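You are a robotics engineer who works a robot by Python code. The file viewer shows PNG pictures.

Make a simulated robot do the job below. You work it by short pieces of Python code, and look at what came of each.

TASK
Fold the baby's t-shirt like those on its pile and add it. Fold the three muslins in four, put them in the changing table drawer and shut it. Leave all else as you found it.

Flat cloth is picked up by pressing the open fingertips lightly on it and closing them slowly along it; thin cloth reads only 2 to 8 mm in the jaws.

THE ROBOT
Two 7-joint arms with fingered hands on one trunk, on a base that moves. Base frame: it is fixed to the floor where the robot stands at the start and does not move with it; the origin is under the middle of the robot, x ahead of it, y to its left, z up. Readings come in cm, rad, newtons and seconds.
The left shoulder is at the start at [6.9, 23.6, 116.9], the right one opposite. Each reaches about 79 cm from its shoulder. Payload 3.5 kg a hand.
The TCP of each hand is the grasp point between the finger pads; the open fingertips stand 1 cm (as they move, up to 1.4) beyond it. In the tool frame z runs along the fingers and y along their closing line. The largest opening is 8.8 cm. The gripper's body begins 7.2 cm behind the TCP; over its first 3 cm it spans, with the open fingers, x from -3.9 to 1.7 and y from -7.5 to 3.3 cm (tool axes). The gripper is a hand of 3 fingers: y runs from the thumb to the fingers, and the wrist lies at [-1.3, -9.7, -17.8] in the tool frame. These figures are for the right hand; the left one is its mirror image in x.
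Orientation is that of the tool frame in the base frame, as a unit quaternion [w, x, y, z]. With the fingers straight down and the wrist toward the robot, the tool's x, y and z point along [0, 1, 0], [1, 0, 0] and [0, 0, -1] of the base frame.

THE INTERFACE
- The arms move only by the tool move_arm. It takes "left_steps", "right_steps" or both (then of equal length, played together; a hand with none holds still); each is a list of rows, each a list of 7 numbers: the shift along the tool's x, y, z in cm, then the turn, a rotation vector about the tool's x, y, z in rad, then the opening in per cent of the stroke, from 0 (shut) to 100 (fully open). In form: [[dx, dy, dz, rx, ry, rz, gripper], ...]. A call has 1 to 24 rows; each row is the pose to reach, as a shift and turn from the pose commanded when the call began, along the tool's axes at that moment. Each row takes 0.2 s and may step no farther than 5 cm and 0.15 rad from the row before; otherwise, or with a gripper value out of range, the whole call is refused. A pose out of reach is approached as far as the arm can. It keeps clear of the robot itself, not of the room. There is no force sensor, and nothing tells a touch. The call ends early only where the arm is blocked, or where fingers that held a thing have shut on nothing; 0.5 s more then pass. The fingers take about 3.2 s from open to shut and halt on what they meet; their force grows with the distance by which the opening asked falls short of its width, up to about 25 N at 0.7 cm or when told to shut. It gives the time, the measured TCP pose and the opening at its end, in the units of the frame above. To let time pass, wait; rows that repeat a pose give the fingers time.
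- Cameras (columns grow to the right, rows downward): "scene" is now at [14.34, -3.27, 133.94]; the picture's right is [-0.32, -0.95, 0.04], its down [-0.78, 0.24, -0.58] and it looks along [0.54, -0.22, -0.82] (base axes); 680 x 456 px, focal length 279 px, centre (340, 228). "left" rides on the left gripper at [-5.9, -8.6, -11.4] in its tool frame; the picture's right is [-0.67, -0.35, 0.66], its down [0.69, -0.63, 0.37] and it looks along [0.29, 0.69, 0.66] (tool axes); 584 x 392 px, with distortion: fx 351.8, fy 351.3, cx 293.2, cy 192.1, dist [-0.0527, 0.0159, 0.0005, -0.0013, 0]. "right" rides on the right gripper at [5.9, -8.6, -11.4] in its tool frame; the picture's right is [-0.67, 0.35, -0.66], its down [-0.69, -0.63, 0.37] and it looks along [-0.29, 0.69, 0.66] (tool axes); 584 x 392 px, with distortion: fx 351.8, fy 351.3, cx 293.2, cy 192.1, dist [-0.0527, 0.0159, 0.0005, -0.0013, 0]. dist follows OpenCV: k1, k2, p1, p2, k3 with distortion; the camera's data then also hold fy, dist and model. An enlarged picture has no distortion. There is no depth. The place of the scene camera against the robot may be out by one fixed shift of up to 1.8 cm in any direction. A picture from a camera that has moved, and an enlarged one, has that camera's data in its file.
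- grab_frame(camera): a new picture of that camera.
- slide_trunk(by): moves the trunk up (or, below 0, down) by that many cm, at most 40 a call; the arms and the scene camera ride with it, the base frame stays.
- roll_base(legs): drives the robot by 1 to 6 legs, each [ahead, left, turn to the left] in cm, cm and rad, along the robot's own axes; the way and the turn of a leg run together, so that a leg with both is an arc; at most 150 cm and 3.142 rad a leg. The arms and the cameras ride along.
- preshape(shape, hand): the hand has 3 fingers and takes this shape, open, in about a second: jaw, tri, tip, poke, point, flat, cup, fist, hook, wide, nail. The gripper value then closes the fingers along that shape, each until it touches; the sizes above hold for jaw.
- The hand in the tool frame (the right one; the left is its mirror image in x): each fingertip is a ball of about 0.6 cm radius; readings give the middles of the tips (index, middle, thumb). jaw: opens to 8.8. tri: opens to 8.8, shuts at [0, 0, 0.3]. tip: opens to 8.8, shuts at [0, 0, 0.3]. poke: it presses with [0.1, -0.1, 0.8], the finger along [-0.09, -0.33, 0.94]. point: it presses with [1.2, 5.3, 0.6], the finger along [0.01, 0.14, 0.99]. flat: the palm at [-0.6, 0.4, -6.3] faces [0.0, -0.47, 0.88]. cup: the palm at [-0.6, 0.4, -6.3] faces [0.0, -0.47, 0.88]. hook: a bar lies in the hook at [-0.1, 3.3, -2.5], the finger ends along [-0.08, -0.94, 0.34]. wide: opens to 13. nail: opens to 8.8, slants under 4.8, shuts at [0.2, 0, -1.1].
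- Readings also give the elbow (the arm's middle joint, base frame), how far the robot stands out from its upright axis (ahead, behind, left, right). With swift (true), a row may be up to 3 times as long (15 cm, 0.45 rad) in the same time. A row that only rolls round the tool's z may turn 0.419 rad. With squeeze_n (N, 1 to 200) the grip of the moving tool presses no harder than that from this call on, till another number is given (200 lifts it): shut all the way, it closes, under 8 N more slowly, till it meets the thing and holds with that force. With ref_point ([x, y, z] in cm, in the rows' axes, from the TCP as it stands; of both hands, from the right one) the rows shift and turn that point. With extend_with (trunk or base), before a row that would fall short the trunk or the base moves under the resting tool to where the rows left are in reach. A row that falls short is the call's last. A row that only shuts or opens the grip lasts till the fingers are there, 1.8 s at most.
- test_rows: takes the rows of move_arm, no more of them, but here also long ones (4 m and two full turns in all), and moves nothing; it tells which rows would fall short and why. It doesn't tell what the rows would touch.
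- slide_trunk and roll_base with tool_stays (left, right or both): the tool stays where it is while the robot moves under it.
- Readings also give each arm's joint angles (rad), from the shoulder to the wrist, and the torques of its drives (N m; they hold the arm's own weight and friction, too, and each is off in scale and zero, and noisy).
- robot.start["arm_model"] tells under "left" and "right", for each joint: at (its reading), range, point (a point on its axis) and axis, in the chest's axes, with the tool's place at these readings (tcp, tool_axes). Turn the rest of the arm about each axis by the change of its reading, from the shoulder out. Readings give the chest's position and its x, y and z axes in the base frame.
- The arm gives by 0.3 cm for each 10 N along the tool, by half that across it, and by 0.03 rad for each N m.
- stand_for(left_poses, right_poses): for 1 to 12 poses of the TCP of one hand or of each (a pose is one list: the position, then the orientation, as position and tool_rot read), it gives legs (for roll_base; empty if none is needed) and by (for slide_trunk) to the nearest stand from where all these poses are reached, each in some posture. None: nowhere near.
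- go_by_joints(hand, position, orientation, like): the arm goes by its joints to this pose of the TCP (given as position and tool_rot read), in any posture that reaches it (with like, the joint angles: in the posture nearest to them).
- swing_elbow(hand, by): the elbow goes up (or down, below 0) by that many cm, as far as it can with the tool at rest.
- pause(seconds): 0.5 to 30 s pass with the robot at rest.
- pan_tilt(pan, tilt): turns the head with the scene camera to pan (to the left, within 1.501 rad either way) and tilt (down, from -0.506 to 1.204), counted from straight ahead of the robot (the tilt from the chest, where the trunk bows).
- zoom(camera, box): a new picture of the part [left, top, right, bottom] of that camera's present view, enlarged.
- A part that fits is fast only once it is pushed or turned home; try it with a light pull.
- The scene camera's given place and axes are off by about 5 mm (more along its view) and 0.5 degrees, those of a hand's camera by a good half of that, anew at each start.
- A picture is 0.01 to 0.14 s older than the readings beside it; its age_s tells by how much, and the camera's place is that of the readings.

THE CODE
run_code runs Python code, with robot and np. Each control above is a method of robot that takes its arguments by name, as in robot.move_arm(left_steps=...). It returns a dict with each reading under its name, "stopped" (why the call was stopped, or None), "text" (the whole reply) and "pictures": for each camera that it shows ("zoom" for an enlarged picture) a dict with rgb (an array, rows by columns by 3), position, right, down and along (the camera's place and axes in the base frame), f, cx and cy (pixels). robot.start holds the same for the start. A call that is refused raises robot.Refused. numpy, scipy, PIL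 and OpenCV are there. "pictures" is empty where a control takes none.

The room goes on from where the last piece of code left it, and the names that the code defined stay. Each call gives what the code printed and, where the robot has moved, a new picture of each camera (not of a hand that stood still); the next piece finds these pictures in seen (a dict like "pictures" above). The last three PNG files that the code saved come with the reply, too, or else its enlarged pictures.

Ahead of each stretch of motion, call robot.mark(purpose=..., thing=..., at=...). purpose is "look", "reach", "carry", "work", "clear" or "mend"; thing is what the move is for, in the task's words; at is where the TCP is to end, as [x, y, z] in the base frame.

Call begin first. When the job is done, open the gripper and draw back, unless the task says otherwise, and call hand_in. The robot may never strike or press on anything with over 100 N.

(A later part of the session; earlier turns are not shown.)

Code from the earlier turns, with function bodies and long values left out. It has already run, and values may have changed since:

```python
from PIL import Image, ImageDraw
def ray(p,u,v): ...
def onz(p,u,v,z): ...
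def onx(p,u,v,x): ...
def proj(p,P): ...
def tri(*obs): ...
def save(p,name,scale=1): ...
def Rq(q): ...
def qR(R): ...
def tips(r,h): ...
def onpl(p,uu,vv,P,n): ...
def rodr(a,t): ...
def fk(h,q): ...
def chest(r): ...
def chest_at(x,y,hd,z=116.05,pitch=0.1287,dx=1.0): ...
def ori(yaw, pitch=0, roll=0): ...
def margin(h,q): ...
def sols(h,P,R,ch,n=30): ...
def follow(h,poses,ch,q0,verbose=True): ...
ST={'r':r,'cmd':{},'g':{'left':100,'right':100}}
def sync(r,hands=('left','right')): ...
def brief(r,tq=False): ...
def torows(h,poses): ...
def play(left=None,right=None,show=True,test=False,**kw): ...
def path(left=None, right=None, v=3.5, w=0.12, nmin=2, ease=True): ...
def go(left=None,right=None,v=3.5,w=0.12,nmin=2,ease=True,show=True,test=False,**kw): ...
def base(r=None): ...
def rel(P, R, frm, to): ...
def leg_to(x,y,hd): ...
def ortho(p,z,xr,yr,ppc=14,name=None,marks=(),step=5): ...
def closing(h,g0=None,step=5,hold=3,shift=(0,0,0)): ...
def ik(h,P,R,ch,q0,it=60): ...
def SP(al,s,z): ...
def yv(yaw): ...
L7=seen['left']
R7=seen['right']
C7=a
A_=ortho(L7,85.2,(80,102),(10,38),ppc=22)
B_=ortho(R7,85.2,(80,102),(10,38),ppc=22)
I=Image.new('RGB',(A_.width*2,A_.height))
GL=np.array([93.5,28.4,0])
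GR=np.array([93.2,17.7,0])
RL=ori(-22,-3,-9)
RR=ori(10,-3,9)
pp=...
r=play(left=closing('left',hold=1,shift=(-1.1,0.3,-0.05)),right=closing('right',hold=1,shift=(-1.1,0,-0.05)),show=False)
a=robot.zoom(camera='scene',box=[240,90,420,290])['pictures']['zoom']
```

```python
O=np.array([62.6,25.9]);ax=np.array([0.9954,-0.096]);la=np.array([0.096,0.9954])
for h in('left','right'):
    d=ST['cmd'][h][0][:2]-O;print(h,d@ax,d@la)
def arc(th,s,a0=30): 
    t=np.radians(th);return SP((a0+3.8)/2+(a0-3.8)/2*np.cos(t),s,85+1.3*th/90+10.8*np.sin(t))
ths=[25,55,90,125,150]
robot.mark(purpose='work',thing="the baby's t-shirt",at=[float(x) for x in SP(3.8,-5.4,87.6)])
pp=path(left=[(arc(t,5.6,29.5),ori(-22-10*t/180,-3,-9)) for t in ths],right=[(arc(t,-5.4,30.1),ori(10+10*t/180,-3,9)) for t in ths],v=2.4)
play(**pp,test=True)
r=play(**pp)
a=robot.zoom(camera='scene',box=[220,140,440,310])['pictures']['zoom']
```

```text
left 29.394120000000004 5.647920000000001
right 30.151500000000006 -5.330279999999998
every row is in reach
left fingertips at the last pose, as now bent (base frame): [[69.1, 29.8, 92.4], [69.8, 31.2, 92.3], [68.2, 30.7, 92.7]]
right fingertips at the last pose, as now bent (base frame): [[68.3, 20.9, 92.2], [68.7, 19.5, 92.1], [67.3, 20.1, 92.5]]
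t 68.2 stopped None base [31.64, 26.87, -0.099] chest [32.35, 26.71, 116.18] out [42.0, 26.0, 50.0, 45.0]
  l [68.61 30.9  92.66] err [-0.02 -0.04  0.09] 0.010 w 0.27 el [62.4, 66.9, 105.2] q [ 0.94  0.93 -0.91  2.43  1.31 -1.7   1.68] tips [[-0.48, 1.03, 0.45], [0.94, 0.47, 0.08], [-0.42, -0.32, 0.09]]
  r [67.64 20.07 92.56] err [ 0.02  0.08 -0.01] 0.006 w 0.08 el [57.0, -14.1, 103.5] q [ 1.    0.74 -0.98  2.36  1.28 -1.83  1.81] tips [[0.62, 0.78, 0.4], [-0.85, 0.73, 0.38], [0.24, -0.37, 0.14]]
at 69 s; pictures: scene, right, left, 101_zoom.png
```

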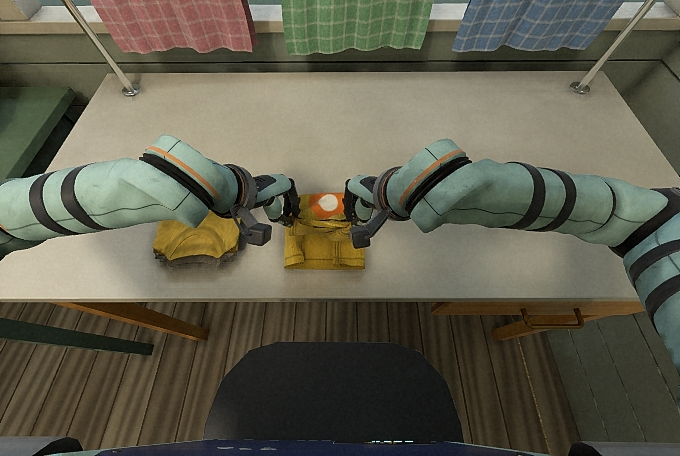

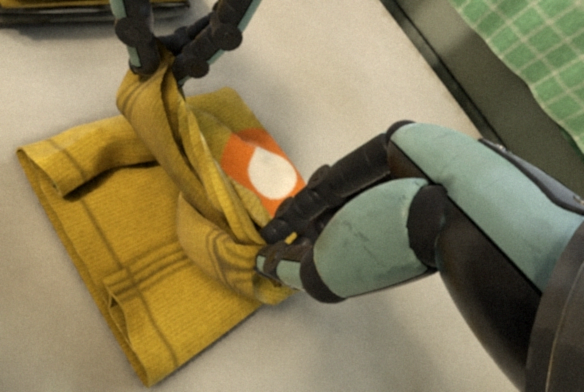

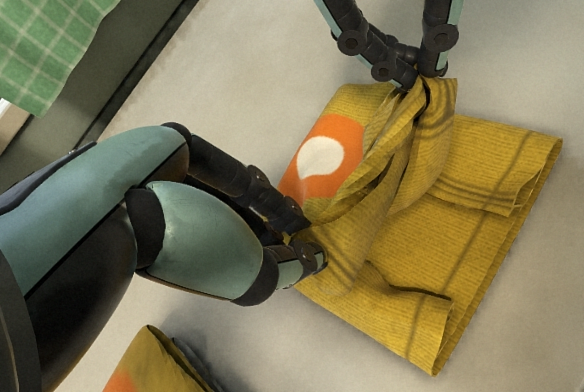

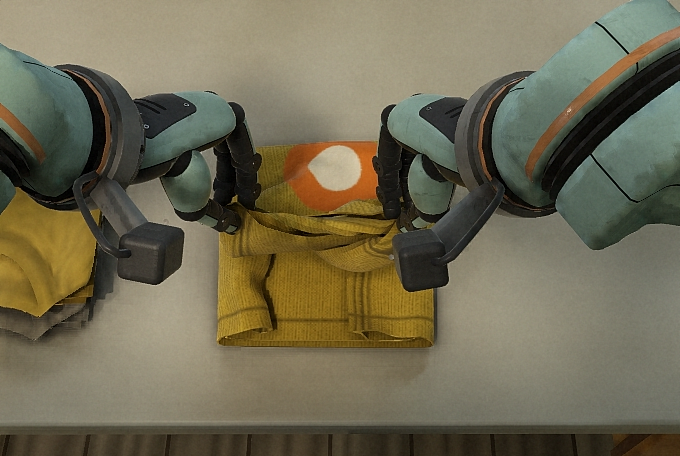

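```python
L8=seen['left'];R8=seen['right']
print('hemL',tri((L8,435,375),(R8,18,148)),'hemR',tri((L8,562,139),(R8,148,386)))
print('fold far L',tri((R8,228,87),(a,258,147)), onz(L8,343,85,86),onz(a,330,141,86))
pp=path(left=[(SP(4.0,5.7,89.6),None),(SP(3.4,5.7,87.5),None)],right=[(SP(4.1,-5.5,89.6),None),(SP(3.6,-5.5,87.5),None)],v=1.8)
r=play(**pp)
a=robot.zoom(camera='scene',box=[240,160,420,300])['pictures']['zoom']
```

```text
hemL (array([63.78, 33.04, 84.46]), [0.0, 0.0]) hemR (array([62.22, 18.67, 85.04]), [0.13, 0.13])
fold far L (array([76.37, 30.42, 88.36]), [0.6, 0.6]) [77.79 17.07 86.  ] [78.72 24.91 86.  ]
t 70.1 stopped None base [31.64, 26.87, -0.099] chest [32.3, 26.71, 116.17] out [40.0, 26.0, 50.0, 45.0]
  l [66.48 31.19 87.64] err [-0.05 -0.06  0.14] 0.012 w 0.27 el [59.7, 67.4, 101.5] q [ 0.79  0.89 -0.99  2.43  1.09 -1.64  1.65] tips [[-0.48, 1.03, 0.45], [0.94, 0.47, 0.08], [-0.42, -0.32, 0.09]]
  r [65.59 20.15 87.4 ] err [-0.07  0.07 -0.1 ] 0.006 w 0.1 el [54.1, -14.2, 99.5] q [ 0.85  0.72 -1.06  2.36  1.07 -1.77  1.76] tips [[0.62, 0.78, 0.4], [-0.85, 0.73, 0.38], [0.24, -0.37, 0.14]]
at 70 s; pictures: scene, right, left, 104_zoom.png
```

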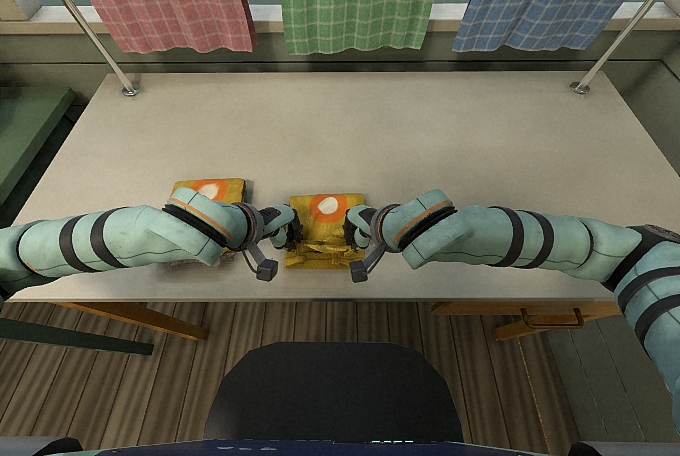

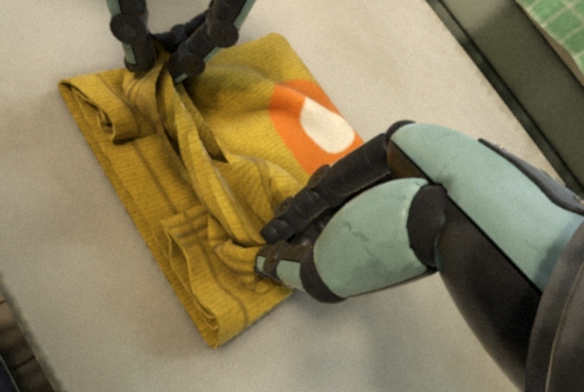

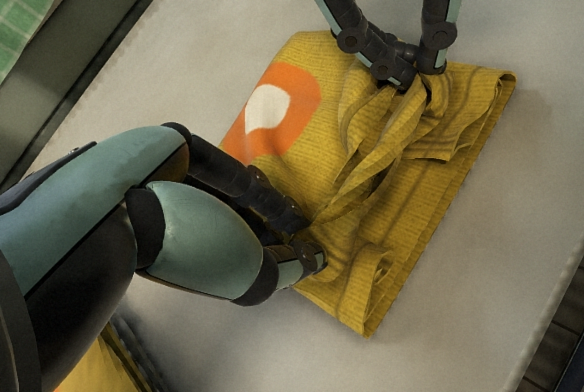

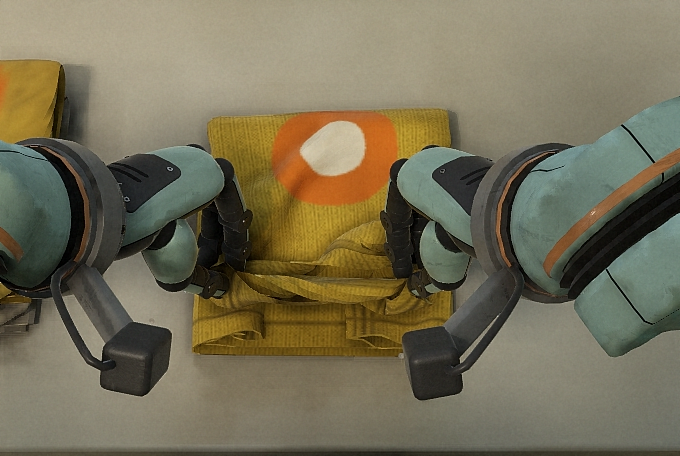

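```python
robot.mark(purpose='clear',thing="the baby's t-shirt",at=[float(x) for x in SP(1,-7,92)])
pp=path(left=[(SP(2.4,6.0,87.3),ori(-30,-12,-9),28),(SP(-1.6,6.0,87.3),ori(-30,-24,-9),32),(SP(0.5,8,92.5),ori(-34,-22,-9),40)],
        right=[(SP(2.5,-5.8,87.3),ori(18,-12,9),28),(SP(-1.6,-5.8,87.3),ori(18,-24,9),32),(SP(0.5,-8,92.5),ori(22,-22,9),40)],v=1.6,w=0.08)
play(**pp,test=True)
r=play(**pp)
a=robot.zoom(camera='scene',box=[240,160,420,300])['pictures']['zoom']
```

```text
every row is in reach
left fingertips at the last pose, as now bent (base frame): [[64.3, 32.8, 91.9], [64.6, 34.3, 92.1], [63.3, 33.6, 92.7]]
right fingertips at the last pose, as now bent (base frame): [[62.7, 18.8, 91.8], [63.1, 17.4, 91.6], [61.8, 18.0, 92.4]]
t 73.0 stopped None base [31.64, 26.87, -0.099] chest [32.34, 26.72, 116.24] out [39.0, 26.0, 50.0, 45.0]
  l [63.9  33.75 92.67] err [ 0.03 -0.07  0.17] 0.008 w 3.4 el [63.7, 66.8, 108.2] q [ 1.05  0.97 -0.95  2.4   1.76 -1.83  1.72] tips [[-0.57, 2.37, 0.3], [0.9, 2.34, 0.27], [0.0, -2.43, 0.3]]
  r [62.28 18.02 92.43] err [-0.05  0.13 -0.07] 0.004 w 3.48 el [58.3, -14.6, 106.7] q [ 1.11  0.79 -1.01  2.34  1.74 -1.92  1.86] tips [[0.48, 2.27, 0.37], [-0.9, 2.36, 0.31], [-0.09, -2.41, 0.39]]
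at 73 s; pictures: scene, right, left, 108_zoom.png
```

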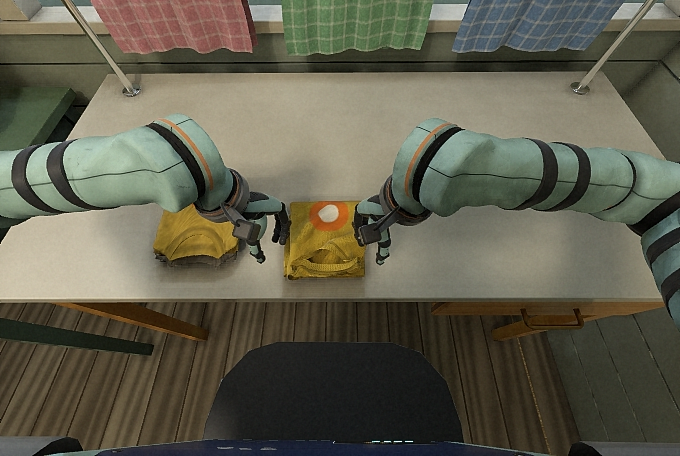

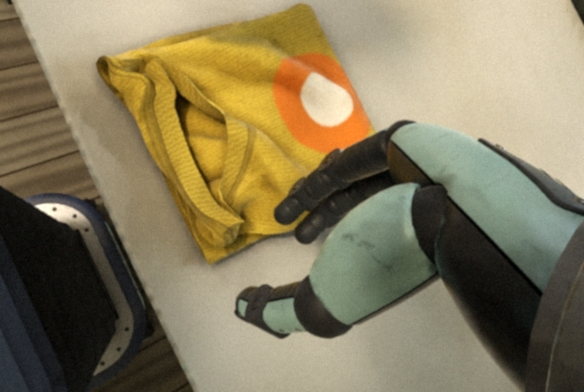

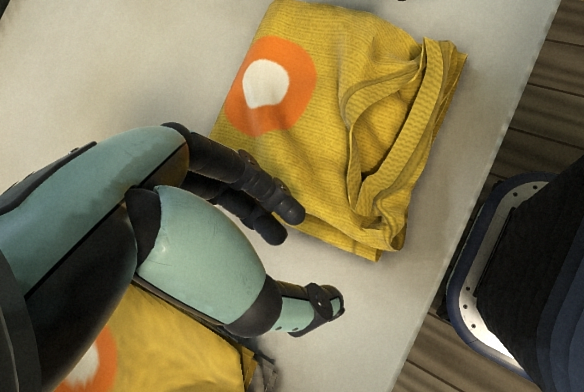

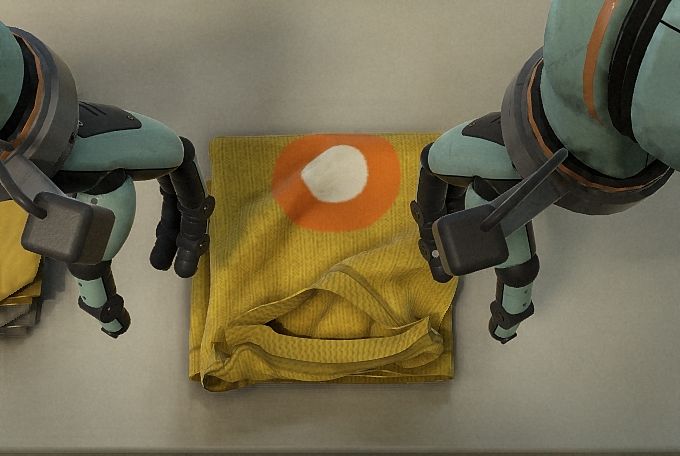

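```python
L9=seen['left'];R9=seen['right'];C9=a
b=robot.zoom(camera='left',box=[200,0,500,280])['pictures']['zoom'];save(b,'a.png',1.6)
c=robot.zoom(camera='right',box=[70,0,390,280])['pictures']['zoom'];save(c,'c.png',1.6)
d=robot.zoom(camera='scene',box=[270,195,390,290])['pictures']['zoom']
ortho(d,85.8,(55,82),(13,38),ppc=30,name='b.png')
```

```text
at 73 s; pictures: a.png, c.png, b.png
```

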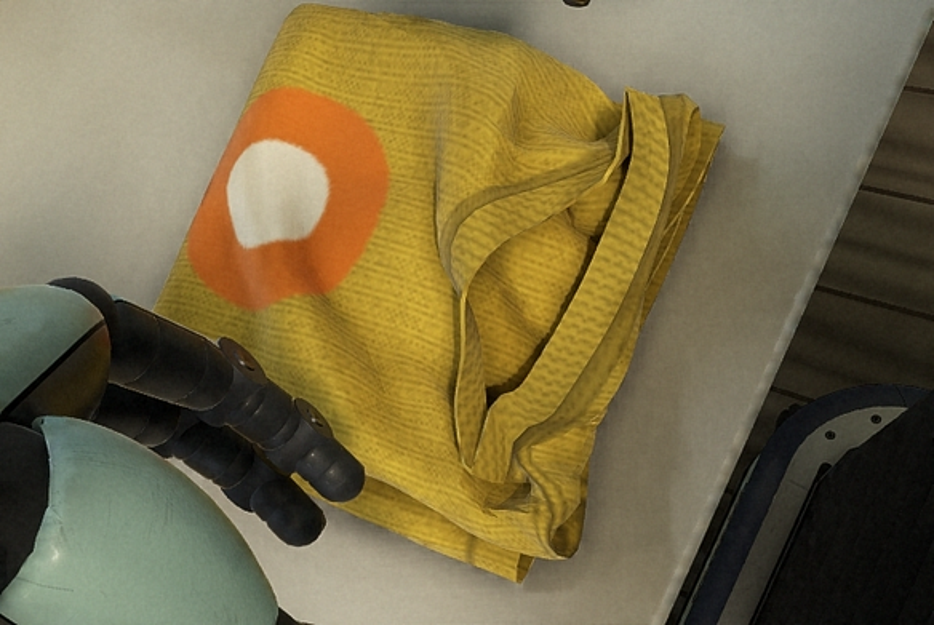

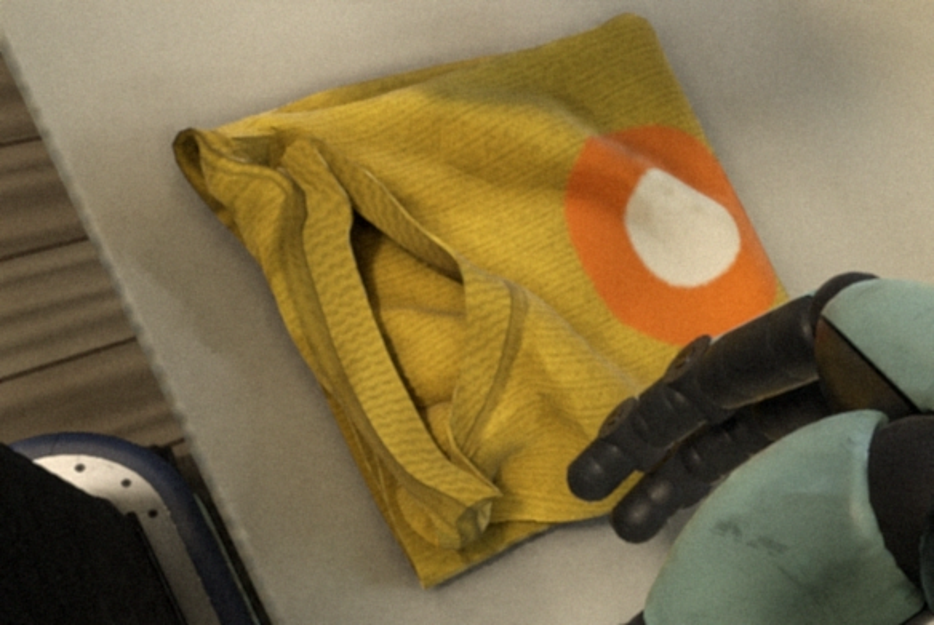

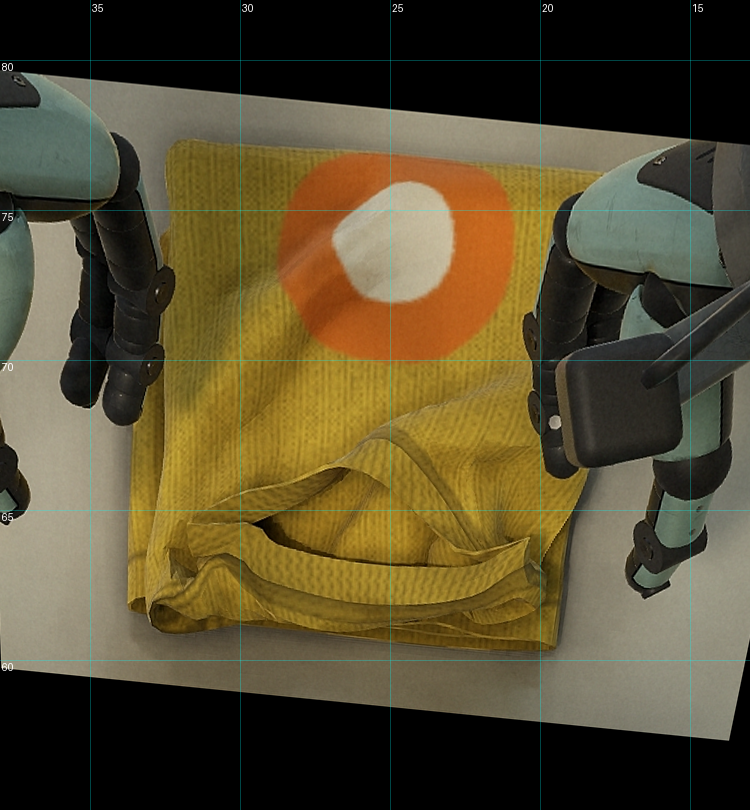

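```python
print('band edge mid',tri((b,585/1.6,290/1.6),(c,400/1.6,385/1.6)))
print('front band',tri((b,462/1.6,290/1.6),(c,460/1.6,268/1.6)))
print('R neck pt',tri((b,626/1.6,90/1.6),(c,498/1.6,497/1.6)))
print('hem R',tri((b,724/1.6,126/1.6),(c,424/1.6,587/1.6)))
print('print',tri((b,277/1.6,195/1.6),(c,683/1.6,232/1.6)))
for p,uv in [(R9,(0,25)),(R9,(107,215)),(R9,(190,385)),(L9,(555,8)),(L9,(490,172)),(L9,(395,385))]: print(onz(p,*uv,84))
r=ST['r']
for b_ in [(14.5,29,-0.1)]:
    ch=chest_at(*b_);print(b_)
    follow('left',[([63.9,33.7,92.6],ori(-34,-22,-9)),([73,25,86],ori(-90)),([65.5,25.7,86],ori(-90)),([50,36,92],ori(-50,40)),([55.7,31,84.8],ori(-40,50)),([62,35,105],ori(-40,20)),([80,53,105],ori(-38,20)),([68,53.5,90],ori(-38,50))],ch,r['left_joint angles'])
    follow('right',[([62.3,18,92.4],ori(22,-22,9)),([64.8,26,86.7],ori(80)),([58.3,26.6,86.7],ori(80)),([50,15,92],ori(40,40)),([54.8,21,84.8],ori(30,50)),([62,25,105],ori(30,20)),([80,43,105],ori(32,20)),([67.5,43.5,90],ori(32,50))],ch,r['right_joint angles'])
```

```text
band edge mid (array([63.23, 24.24, 84.09]), [0.06, 0.06])
front band (array([65.85, 25.97, 86.82]), [0.19, 0.19])
R neck pt (array([63.17, 19.93, 87.65]), [0.16, 0.16])
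hem R (array([60.84, 18.77, 84.59]), [0.14, 0.14])
print (array([73.16, 24.17, 86.61]), [0.1, 0.1])
[57.4  37.38 84.  ]
[57.22 24.34 84.  ]
[56.28 13.26 84.  ]
[56.87 14.44 84.  ]
[57.65 25.74 84.  ]
[58.85 39.7  84.  ]
(14.5, 29, -0.1)
l [63.9 33.7 92.6] q [ 1.18  0.78 -0.9   1.71  1.8  -1.75  1.18] e 0.00 m 0.81 el [ 50.  63. 108.] w [ 64.  38. 112.]
l [73 25 86] q [ 1.17  0.33 -0.66  0.93  1.79 -1.48 -0.52] e 0.00 m 0.73 el [ 51.  51. 103.] w [ 74.  35. 104.]
l [65.5 25.7 86. ] q [ 0.99  0.48 -0.72  1.43  1.72 -1.48 -0.23] e 0.01 m 0.88 el [ 48.  57. 100.] w [ 67.  35. 104.]
l [50 36 92] q [-0.21  0.32 -0.17  2.49  1.12 -0.98 -0.23] e 0.11 m 0.02 el [15. 62. 88.] w [39. 51. 99.]
l [55.7 31.  84.8] q [-0.15  0.22 -0.39  2.09  0.88 -0.35 -0.59] e 0.01 m 0.42 el [16. 58. 86.] w [41. 45. 89.]
l [ 62  35 105] q [ 0.7   0.08  0.05  2.31  1.35 -2.36  0.82] e 0.02 m 0.21 el [41. 50. 92.] w [ 51.  46. 118.]
l [ 80  53 105] q [ 0.96  0.36  0.51  1.49  1.35 -2.01  0.06] e 0.00 m 0.76 el [ 48.  57. 100.] w [ 69.  63. 118.]
l [68.  53.5 90. ] q [ 0.37 -0.08  0.81  1.83  1.69 -1.63 -0.71] e 0.01 m 0.32 el [31. 50. 87.] w [53. 67. 94.]
r [62.3 18.  92.4] q [ 1.17  0.65 -0.86  1.66  1.75 -1.83  1.26] e 0.00 m 0.85 el [ 44.  -9. 107.] w [ 62.  13. 112.]
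r [64.8 26.  86.7] q [ 1.01  0.37 -0.71  1.39  1.66 -1.52 -0.18] e 0.00 m 0.77 el [ 43.  -2. 100.] w [ 64.  16. 104.]
r [58.3 26.6 86.7] q [ 0.9   0.44 -0.76  1.71  1.59 -1.53  0.02] e 0.00 m 0.81 el [40. -5. 98.] w [ 58.  17. 104.]
r [50 15 92] q [-0.08  0.55 -0.27  2.43  0.99 -0.79 -0.05] e 0.01 m 0.08 el [ 12. -10.  90.] w [36.  2. 99.]
r [54.8 21.  84.8] q [-0.1   0.24 -0.47  2.07  0.66 -0.31 -0.38] e 0.01 m 0.44 el [12. -1. 86.] w [38. 10. 89.]
r [ 62  25 105] q [ 0.76 -0.27 -0.12  2.13  0.86 -2.2   0.62] e 0.01 m 0.13 el [36. 14. 93.] w [ 49.  16. 118.]
r [ 80  43 105] q [ 1.5  -0.25 -0.15  0.74  0.53 -1.13  0.41] e 0.00 m 0.16 el [ 45.  18. 110.] w [ 68.  34. 118.]
r [67.5 43.5 90. ] q [ 0.5  -0.27 -0.59  1.4  -0.29 -0.38  0.47] e 0.00 m 0.13 el [29. 14. 90.] w [51. 32. 94.]
at 73 s; pictures: none, as the robot has not moved
```

```python
robot.mark(purpose='reach',thing="the baby's t-shirt",at=[73,24.8,86.2])
r=robot.roll_base(legs=[leg_to(14.5,29,-0.1)],tool_stays='both');sync(r);brief(r)
pl=path(left=[([71,28,93],ori(-70,-5,-3),65),([73,25,89],ori(-94),75),([73,24.8,86.1],ori(-94),75)],
        right=[([62.5,21,92.5],ori(55,-8,3),34),([64.5,25.5,89.5],ori(80),28),([64.9,26,86.6],ori(80),28)],v=2.5)
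play(**pl,test=True)
r=play(**pl,show=False);brief(r,True);print(tips(r,'left'),tips(r,'right'))
a=robot.zoom(camera='scene',box=[280,110,430,220])['pictures']['zoom']
```

```text
t 77.1 stopped None base [14.31, 28.92, -0.107] chest [15.45, 28.86, 116.14] out [56.0, 26.0, 45.0, 42.0]
  l [64.01 33.61 92.55] err [0. 0. 0.] 0.000 w 3.4 el [50.0, 63.1, 108.0] q [ 1.16  0.77 -0.88  1.71  1.8  -1.77  1.2 ] tips [[-0.57, 2.37, 0.3], [0.9, 2.34, 0.27], [0.0, -2.43, 0.3]]
  r [62.45 17.9  92.33] err [0. 0. 0.] 0.000 w 3.48 el [43.59, -8.5, 106.3] q [ 1.16  0.64 -0.84  1.67  1.74 -1.85  1.26] tips [[0.48, 2.27, 0.37], [-0.9, 2.36, 0.31], [-0.09, -2.41, 0.39]]
every row is in reach
left fingertips at the last pose, as now bent (base frame): [[72.3, 22.5, 85.9], [73.8, 22.5, 85.9], [73.2, 27.3, 85.9]]
right fingertips at the last pose, as now bent (base frame): [[64.8, 28.4, 86.3], [66.2, 28.2, 86.3], [64.6, 23.7, 86.3]]
t 81.0 stopped None base [14.32, 28.92, -0.107] chest [15.45, 28.87, 116.13] out [66.0, 26.0, 33.0, 35.0]
  l [73.03 24.84 86.17] err [0.03 0.04 0.07] 0.005 w 6.67 el [50.7, 50.5, 103.9] q [ 1.18  0.31 -0.64  0.89  1.82 -1.54 -0.58] tips [[-0.4, 3.85, 0.27], [0.96, 3.92, 0.29], [-0.02, -4.01, 0.3]]
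    tq [16.45, 2.63, 2.61, 3.31, 0.05, 0.04, 0.21]
  r [64.98 26.02 86.64] err [0.08 0.02 0.04] 0.005 w 2.53 el [42.5, -1.8, 99.4] q [ 1.    0.35 -0.68  1.4   1.65 -1.54 -0.18] tips [[0.48, 1.81, 0.25], [-0.91, 1.91, 0.32], [0.07, -1.89, 0.33]]
    tq [13.32, 2.08, 4.65, 3.32, 0.26, 0.18, 0.04]
[[72.37 21.03 85.91]
 [73.72 20.86 85.9 ]
 [73.28 28.84 85.85]] [[64.82 27.88 86.39]
 [66.21 27.74 86.32]
 [64.59 24.17 86.31]]
at 82 s; pictures: scene, right, left, 116_zoom.png
```

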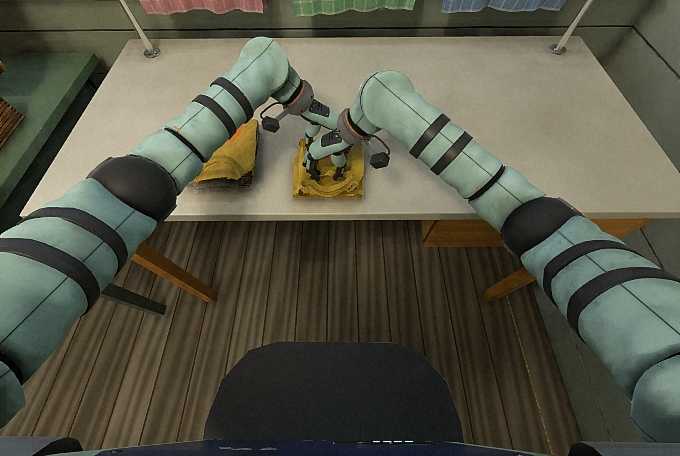

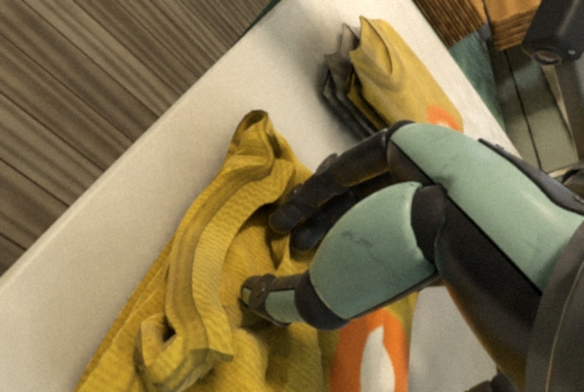

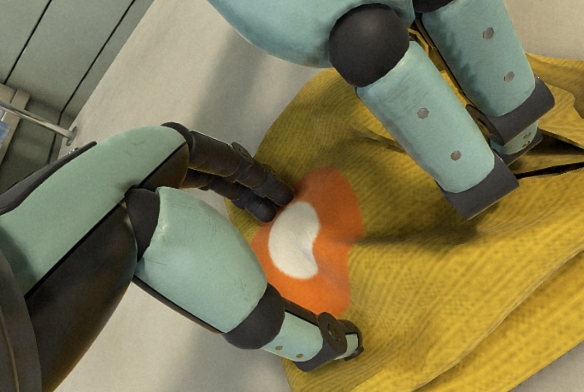

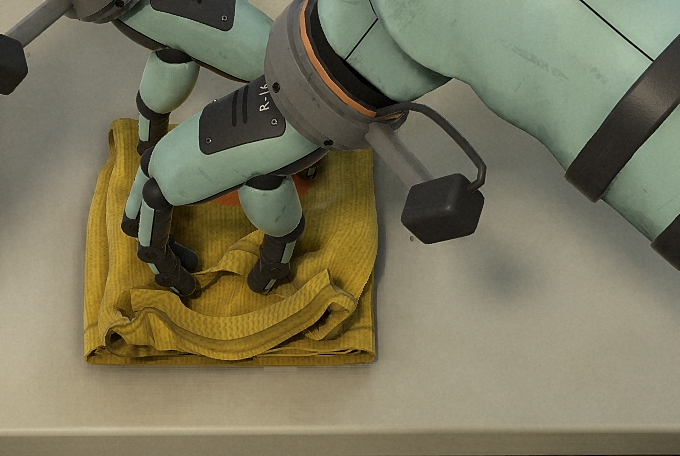

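```python
robot.mark(purpose='work',thing="the baby's t-shirt",at=[57.5,26.5,88])
pl=path(left=[([73,24.8,85.6],),([73,24.8,85.55],),([73,24.8,85.55],),([73,24.8,85.55],)],
        right=[([64.3,26,86.6],),([61.5,26.2,86.5],),([58.2,26.5,86.3],),([55.5,24,89.5],ori(70))],v=1.2)
r=play(**pl,show=False);brief(r,True)
a=robot.zoom(camera='scene',box=[270,130,420,240])['pictures']['zoom']
```

```text
t 84.4 stopped None base [14.32, 28.92, -0.107] chest [15.32, 28.86, 116.18] out [66.0, 26.0, 33.0, 41.0]
  l [73.02 24.73 85.84] err [ 0.02 -0.07  0.29] 0.009 w 6.88 el [50.6, 50.3, 103.8] q [ 1.18  0.3  -0.63  0.87  1.82 -1.52 -0.6 ] tips [[-0.4, 3.85, 0.27], [0.92, 3.83, 0.41], [-0.02, -4.01, 0.3]]
    tq [14.85, 1.86, 1.8, 2.13, -0.28, -0.22, 0.19]
  r [55.46 24.11 89.54] err [-0.04  0.11  0.04] 0.005 w 2.53 el [38.2, -8.0, 97.6] q [ 0.84  0.54 -0.72  1.97  1.52 -1.6   0.34] tips [[0.48, 1.81, 0.25], [-0.91, 1.91, 0.32], [0.07, -1.89, 0.33]]
    tq [11.44, 1.86, 5.1, 2.35, 0.24, 0.09, 0.02]
at 85 s; pictures: scene, right, left, 119_zoom.png
```

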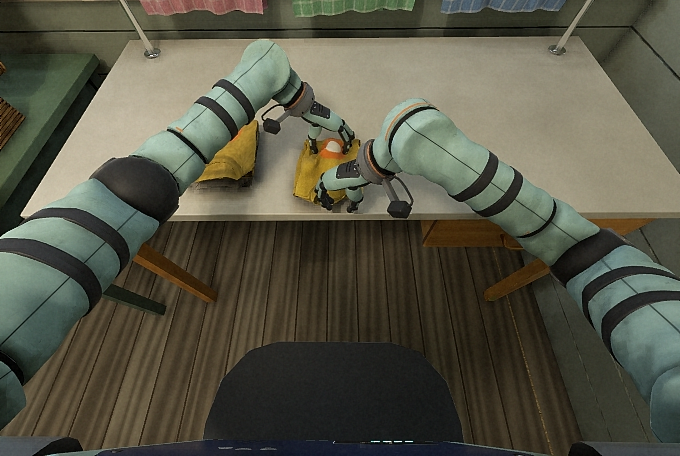

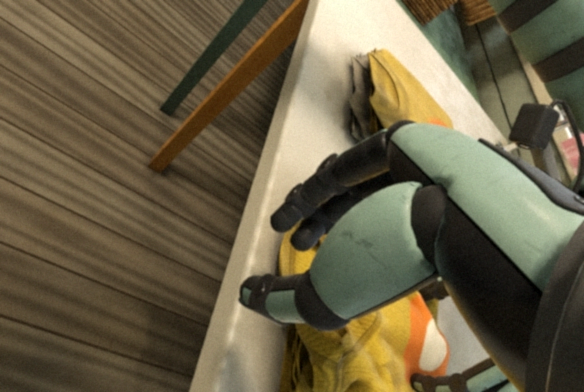

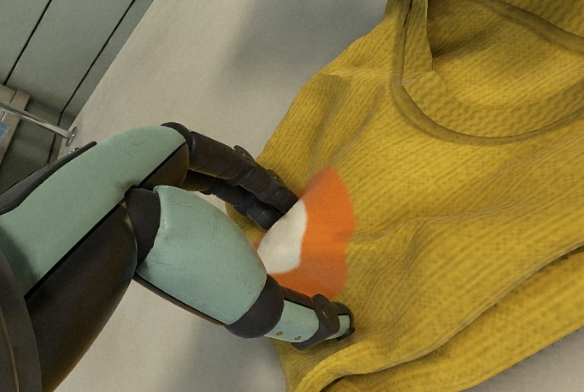

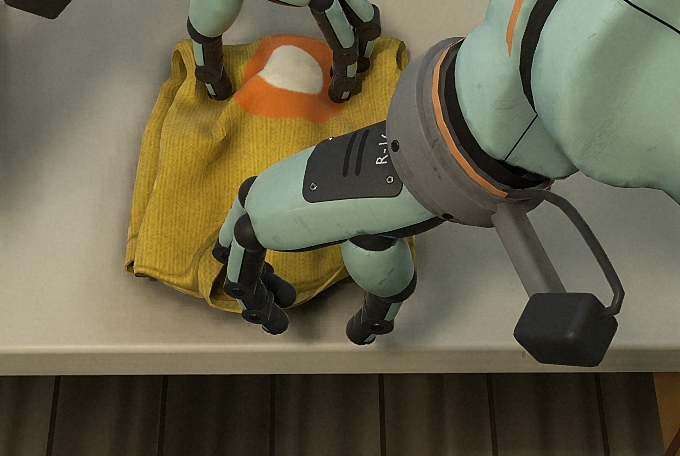

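```python
robot.mark(purpose='carry',thing="the baby's t-shirt",at=[65.5,25.5,85.6])
pl=path(left=[([65.5,25.5,85.55],)],right=[([55,12,91],ori(45,30),50)],v=1.2,w=0.09)
n=len(pl['left']);print(n)
play(**pl,test=True)
r=play(**pl,show=False);brief(r,True)
a=robot.zoom(camera='scene',box=[270,150,420,260])['pictures']['zoom']
ortho(a,85,(46,78),(10,40),ppc=24,name='b.png');save(a,'a.png',1.3)
```

```text
12
every row is in reach
left fingertips at the last pose, as now bent (base frame): [[64.8, 22.3, 85.2], [66.2, 22.1, 85.3], [65.7, 28.8, 85.3]]
right fingertips at the last pose, as now bent (base frame): [[55.8, 13.6, 91.7], [56.9, 12.7, 91.7], [53.9, 11.0, 89.8]]
t 88.2 stopped None base [14.32, 28.92, -0.107] chest [15.28, 28.81, 116.15] out [58.0, 26.0, 38.0, 49.0]
  l [65.55 25.43 85.77] err [ 0.05 -0.07  0.22] 0.007 w 5.38 el [48.1, 56.3, 99.9] q [ 0.98  0.45 -0.69  1.39  1.75 -1.52 -0.3 ] tips [[-0.49, 3.14, 0.24], [0.9, 3.11, 0.23], [0.03, -3.37, 0.25]]
    tq [12.47, 1.86, 2.05, 2.31, 0.04, -0.44, 0.21]
  r [54.99 12.04 91.06] err [-0.01  0.04  0.06] 0.003 w 4.29 el [19.6, -13.5, 91.7] q [ 0.17  0.66 -0.22  2.25  1.28 -1.01 -0.  ] tips [[0.49, 2.64, 0.37], [-0.9, 2.76, 0.31], [-0.1, -2.83, 0.31]]
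    tq [5.96, 4.33, 3.65, 3.46, 0.13, 0.26, 0.12]
at 89 s; pictures: scene, right, left, b.png, a.png
```

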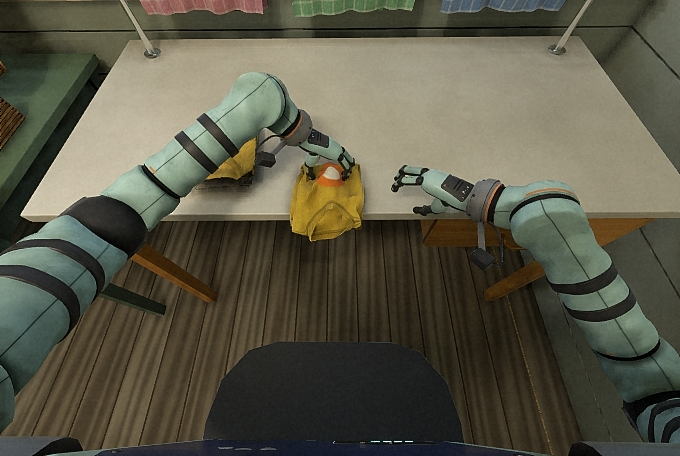

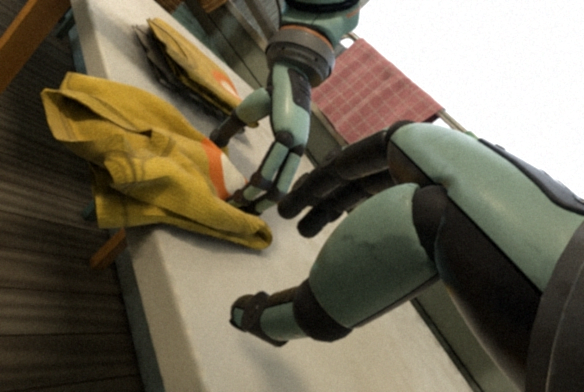

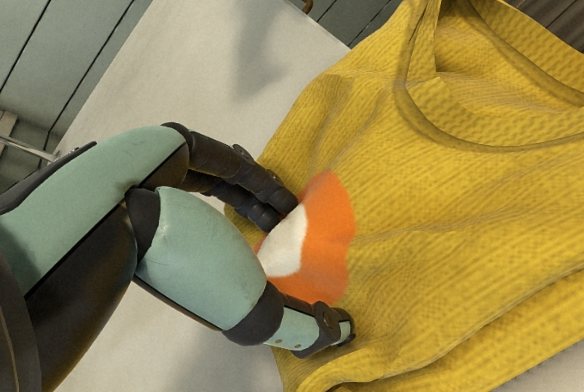

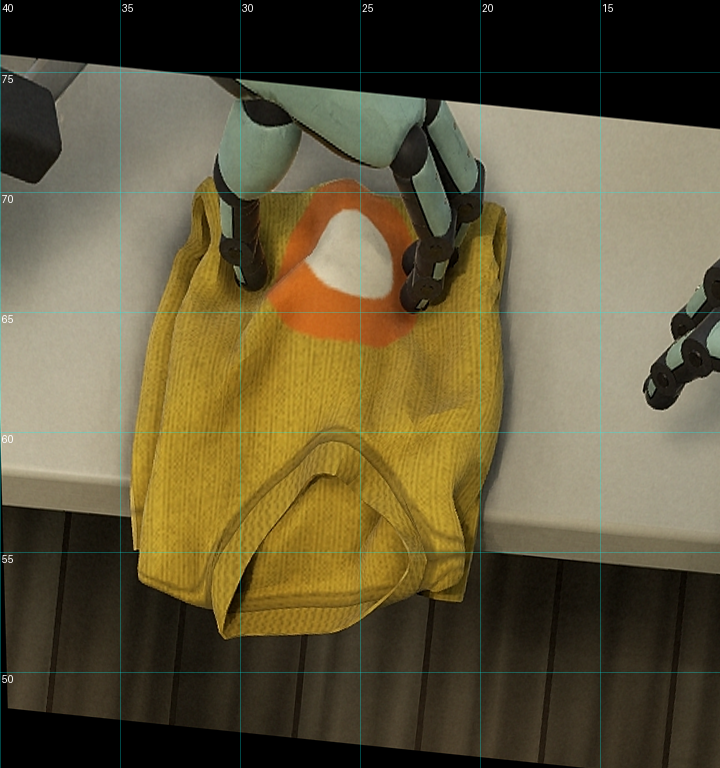

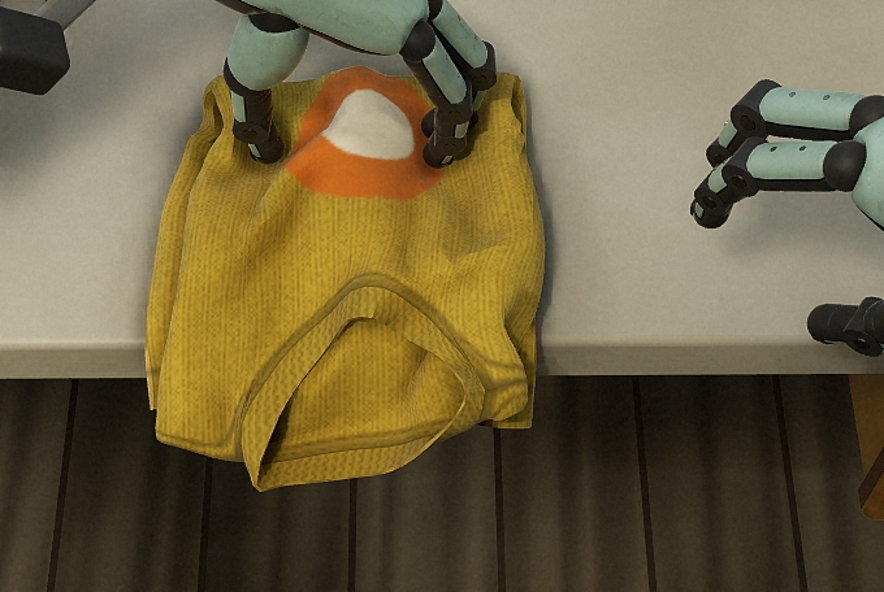

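```python
R10=seen['right'];C10=a
print('hem R',tri((R10,99,228),(C10,531/1.3,428/1.3)),'neck L',tri((R10,43,92),(C10,258/1.3,490/1.3)),'sh L',tri((R10,68,72),(C10,157/1.3,441/1.3)))
B2=(6,33,-0.1)
ch=chest_at(*B2);r=ST['r']
follow('left',[([57,38,93],ori(-60,20)),([48,36.5,85.5],ori(-36,80)),([56,32,85],ori(-36,80)),([60,36,103],ori(-36,35)),([79,53,105],ori(-36,35)),([68,53.5,90],ori(-36,65))],ch,r['left_joint angles'])
follow('right',[([47,16,91],ori(45,30)),([47,18,85.5],ori(24,80)),([55,22,85],ori(24,80)),([59,26,103],ori(24,35)),([79,43,105],ori(28,35)),([67.5,43.5,90],ori(28,65))],ch,r['right_joint angles'])
```

```text
hem R (array([54.52, 20.31, 82.02]), [0.04, 0.04]) neck L (array([52.37, 30.83, 83.08]), [0.03, 0.03]) sh L (array([54.48, 34.41, 83.6 ]), [0.06, 0.06])
l [57 38 93] q [ 0.62  0.73 -0.42  1.95  1.4  -1.15  0.16] e 0.00 m 0.56 el [32. 72. 97.] w [ 51.  52. 106.]
l [48.  36.5 85.5] q [ 0.12  0.56 -0.83  1.74  0.53  0.93 -0.69] e 0.00 m 0.78 el [17. 70. 89.] w [33. 49. 79.]
l [56 32 85] q [ 0.35  0.42 -0.83  1.45  0.57  0.9  -0.62] e 0.00 m 0.82 el [24. 65. 88.] w [41. 44. 79.]
l [ 60  36 103] q [ 0.59 -0.18  0.12  2.14  0.82 -1.68  0.14] e 0.01 m 0.22 el [28. 48. 90.] w [ 46.  48. 112.]
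l [ 79  53 105] q [ 1.04  0.27  0.57  1.25  1.15 -1.5  -0.35] e 0.00 m 0.67 el [ 41.  58. 101.] w [ 65.  65. 114.]
l [68.  53.5 90. ] q [ 0.54 -0.08  0.8   1.44  1.82 -1.34 -1.18] e 0.01 m 0.32 el [27. 53. 89.] w [52. 66. 89.]
r [47 16 91] q [ 0.18  0.66 -0.22  2.23  1.28 -1.   -0.01] e 0.01 m 0.28 el [ 12. -10.  92.] w [ 36.   3. 102.]
r [47.  18.  85.5] q [-0.18 -0.15  0.    1.71  2.55 -1.   -2.05] e 0.01 m 0.25 el [ 3. 14. 86.] w [30.  9. 79.]
r [55 22 85] q [ 0.08 -0.21  0.03  1.45  2.54 -0.93 -2.18] e 0.00 m 0.19 el [10. 15. 86.] w [38. 13. 79.]
r [ 59  26 103] q [ 2.11  0.84 -2.14  2.1   2.84  1.03 -1.11] e 0.01 m 0.02 el [ 35.  -2. 131.] w [ 43.  17. 112.]
r [ 79  43 105] q [ 1.98 -0.06 -2.5   0.44  2.84 -0.03  0.04] e 0.02 m 0.02 el [ 38.  21. 120.] w [ 64.  33. 114.]
r [67.5 43.5 90. ] q [ 1.72 -0.15 -2.55  0.97  2.49  1.48 -0.64] e 0.02 m 0.02 el [ 38.  21. 112.] w [50. 33. 89.]
at 89 s; pictures: none, as the robot has not moved
```

```python
r=ST['r'];ch=chest(r)
RLg=ori(-52,78);RRg=ori(40,78)
PL=[([65.5,25.5,89],ori(-92)),([58,36,93],ori(-70,30)),([52,39,86.5],RLg),([56.4,32.3,85],RLg)]
PR=[([55,12,91],ori(45,30)),([50.5,16,86],RRg),([55.4,22.3,85],RRg)]
follow('left',PL,ch,r['left_joint angles']);follow('right',PR,ch,r['right_joint angles'])
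pl=path(left=[([65.3,26,89],ori(-92,3),82),([59,35.5,93],ori(-72,32),95),([52.5,38,86.5],RLg,100)],
        right=[([54.3,12.3,90.5],ori(44,36),60),([52.3,14,88.5],ori(42,55),85),([51,17,86],RRg,100)],v=3,w=0.11)
play(**pl,test=True)
```

```text
l [65.5 25.5 89. ] q [ 1.03  0.48 -0.69  1.43  1.78 -1.55 -0.2 ] e 0.00 m 0.88 el [ 49.  57. 101.] w [ 67.  35. 107.]
l [58 36 93] q [ 0.33  0.73 -0.25  2.13  1.64 -1.07 -0.21] e 0.00 m 0.38 el [33. 70. 94.] w [ 53.  53. 104.]
l [52.  39.  86.5] q [-0.25  0.06  0.03  1.82  2.58 -1.21 -1.67] e 0.01 m 0.28 el [13. 55. 87.] w [41. 55. 81.]
l [56.4 32.3 85. ] q [-0.09 -0.05 -0.03  1.65  2.48 -1.13 -1.78] e 0.00 m 0.35 el [18. 51. 86.] w [45. 48. 79.]
r [55 12 91] q [ 0.17  0.66 -0.22  2.24  1.29 -1.   -0.02] e 0.01 m 0.28 el [ 20. -13.  92.] w [ 44.  -1. 102.]
r [50.5 16.  86. ] q [-0.23  0.06 -0.11  1.79  2.58 -1.08 -1.83] e 0.01 m 0.29 el [ 8.  4. 87.] w [36.  3. 80.]
r [55.4 22.3 85. ] q [-0.08 -0.07 -0.17  1.63  2.49 -1.   -1.94] e 0.00 m 0.33 el [13.  7. 86.] w [41.  9. 79.]
every row is in reach
left fingertips at the last pose, as now bent (base frame): [[52.7, 37.0, 89.6], [53.8, 37.9, 89.6], [52.3, 38.4, 83.1]]
right fingertips at the last pose, as now bent (base frame): [[51.3, 18.0, 88.6], [52.2, 16.9, 88.7], [50.8, 16.8, 83.2]]
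at 89 s; pictures: scene
```

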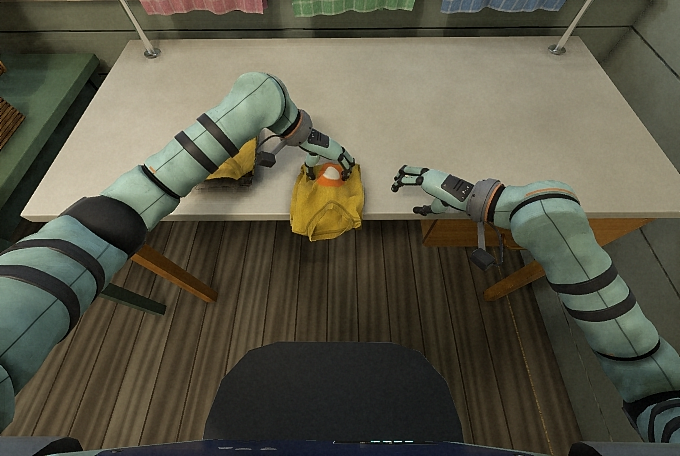

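```python
robot.mark(purpose='reach',thing="the baby's t-shirt",at=[55.4,22.3,85])
r=play(**pl)
a=robot.zoom(camera='scene',box=[240,140,420,280])['pictures']['zoom']
ortho(a,84,(46,78),(10,42),ppc=22,name='b.png');save(a,'a.png',1.3)
```

```text
t 92.2 stopped None base [14.32, 28.92, -0.107] chest [15.1, 28.91, 116.13] out [40.0, 26.0, 34.0, 30.0]
  l [52.41 37.99 86.5 ] err [-0.09 -0.01  0.  ] 0.004 w 8.49 el [13.2, 53.9, 86.7] q [-0.24  0.02  0.04  1.82  2.55 -1.21 -1.67] tips [[-0.56, 4.76, 0.34], [1.05, 4.95, 0.32], [0.07, -4.91, 0.15]]
  r [51.01 17.1  86.02] err [0.01 0.1  0.02] 0.005 w 8.15 el [8.9, 5.3, 86.5] q [-0.22  0.01 -0.11  1.79  2.53 -1.08 -1.83] tips [[0.44, 4.58, 0.33], [-0.83, 4.96, 0.28], [-0.04, -5.06, 0.09]]
at 94 s; pictures: scene, right, left, b.png, a.png
```

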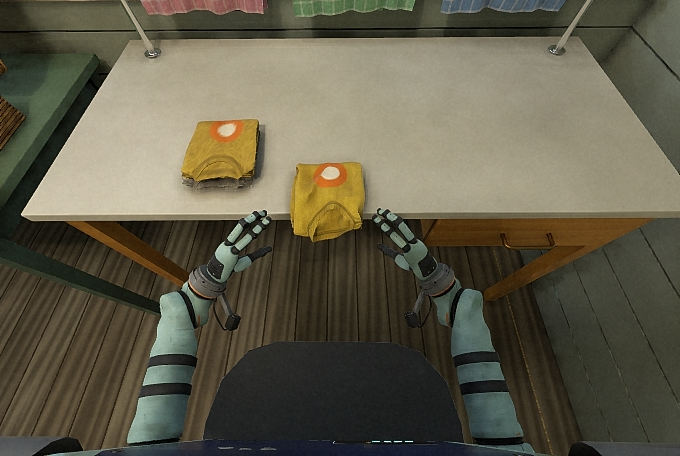

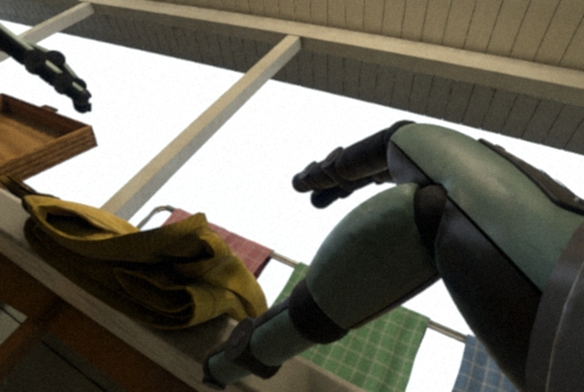

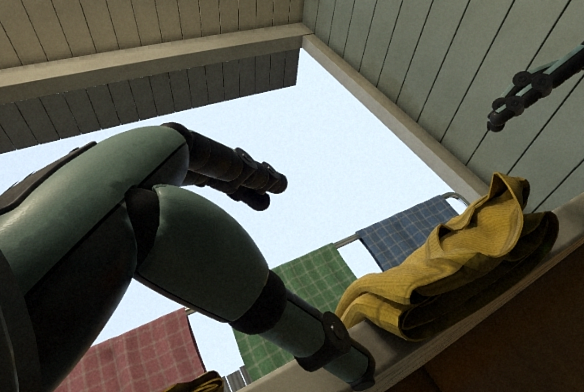

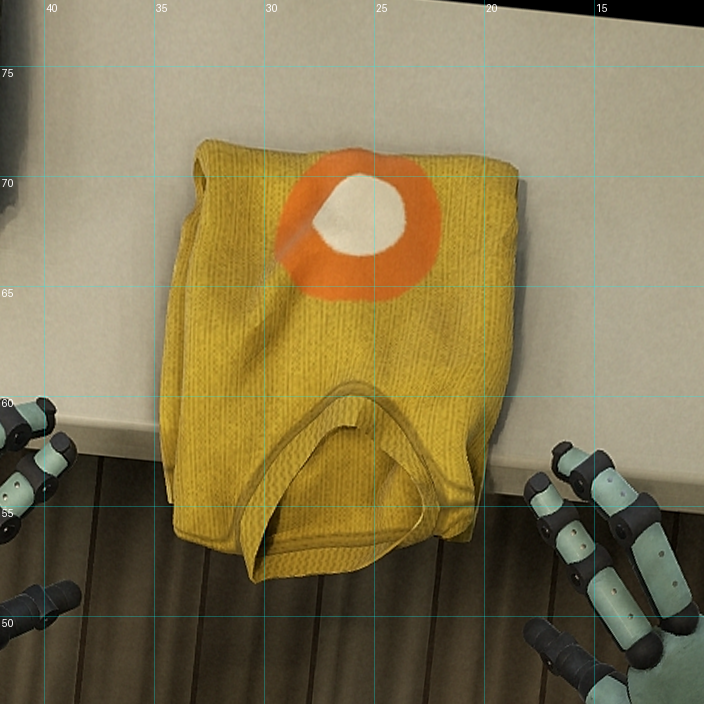

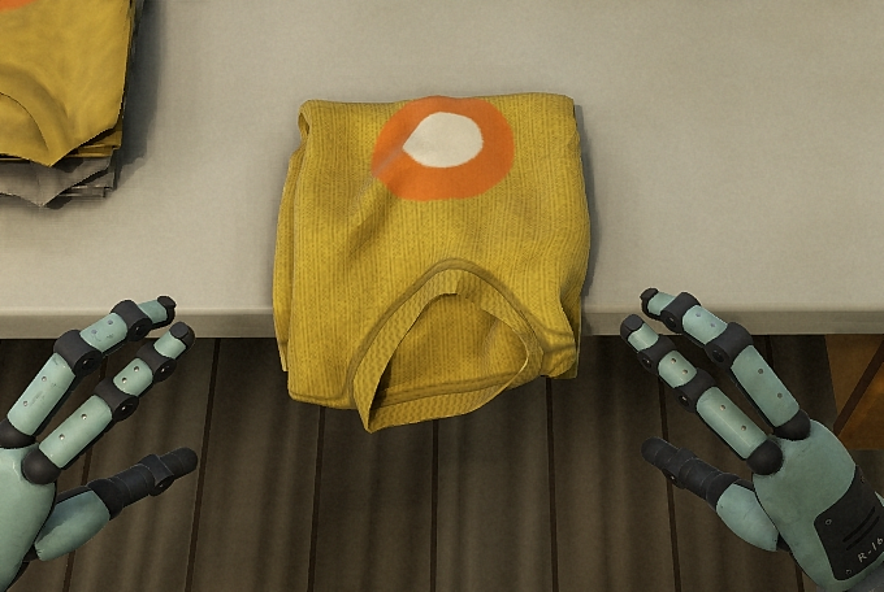

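```python
L11=seen['left'];R11=seen['right'];C11=a
zl=robot.zoom(camera='left',box=[320,160,584,392])['pictures']['zoom'];zr=robot.zoom(camera='right',box=[0,170,300,392])['pictures']['zoom']
def gam(p,name,sc=1.6,g=0.55): save((255*(p['rgb']/255.)**g).astype(np.uint8),name,sc)
def overlay(p,name,pts,sc=1.6,g=0.55,lines=()):
    I=Image.fromarray((255*(p['rgb']/255.)**g).astype(np.uint8));I=I.resize((int(I.width*sc),int(I.height*sc)),Image.BICUBIC);d=ImageDraw.Draw(I)
    for i,P in enumerate(pts):
        u_,v=proj(p,P)[0]*sc;d.ellipse([u_-4,v-4,u_+4,v+4],outline=(255,0,0));d.text((u_+5,v),str(i),fill=(255,0,0))
    for A_,B_ in lines:
        uv=proj(p,np.linspace(A_,B_,20))*sc;d.line([tuple(x) for x in uv],fill=(0,255,255))
    I.save(name)
def edge_x(y): return 57.35+0.1*(y-25.7)
ln=[([edge_x(12),12,z],[edge_x(42),42,z]) for z in (84,81)]
pts=[[54.5,20.3,82],[55.8,34.2,82.3],[54.5,34.4,83.6],[52.4,30.8,83.1]]
overlay(zl,'a.png',pts,lines=ln);overlay(zr,'b.png',pts,lines=ln)
```

```text
at 96 s; pictures: a.png, b.png
```

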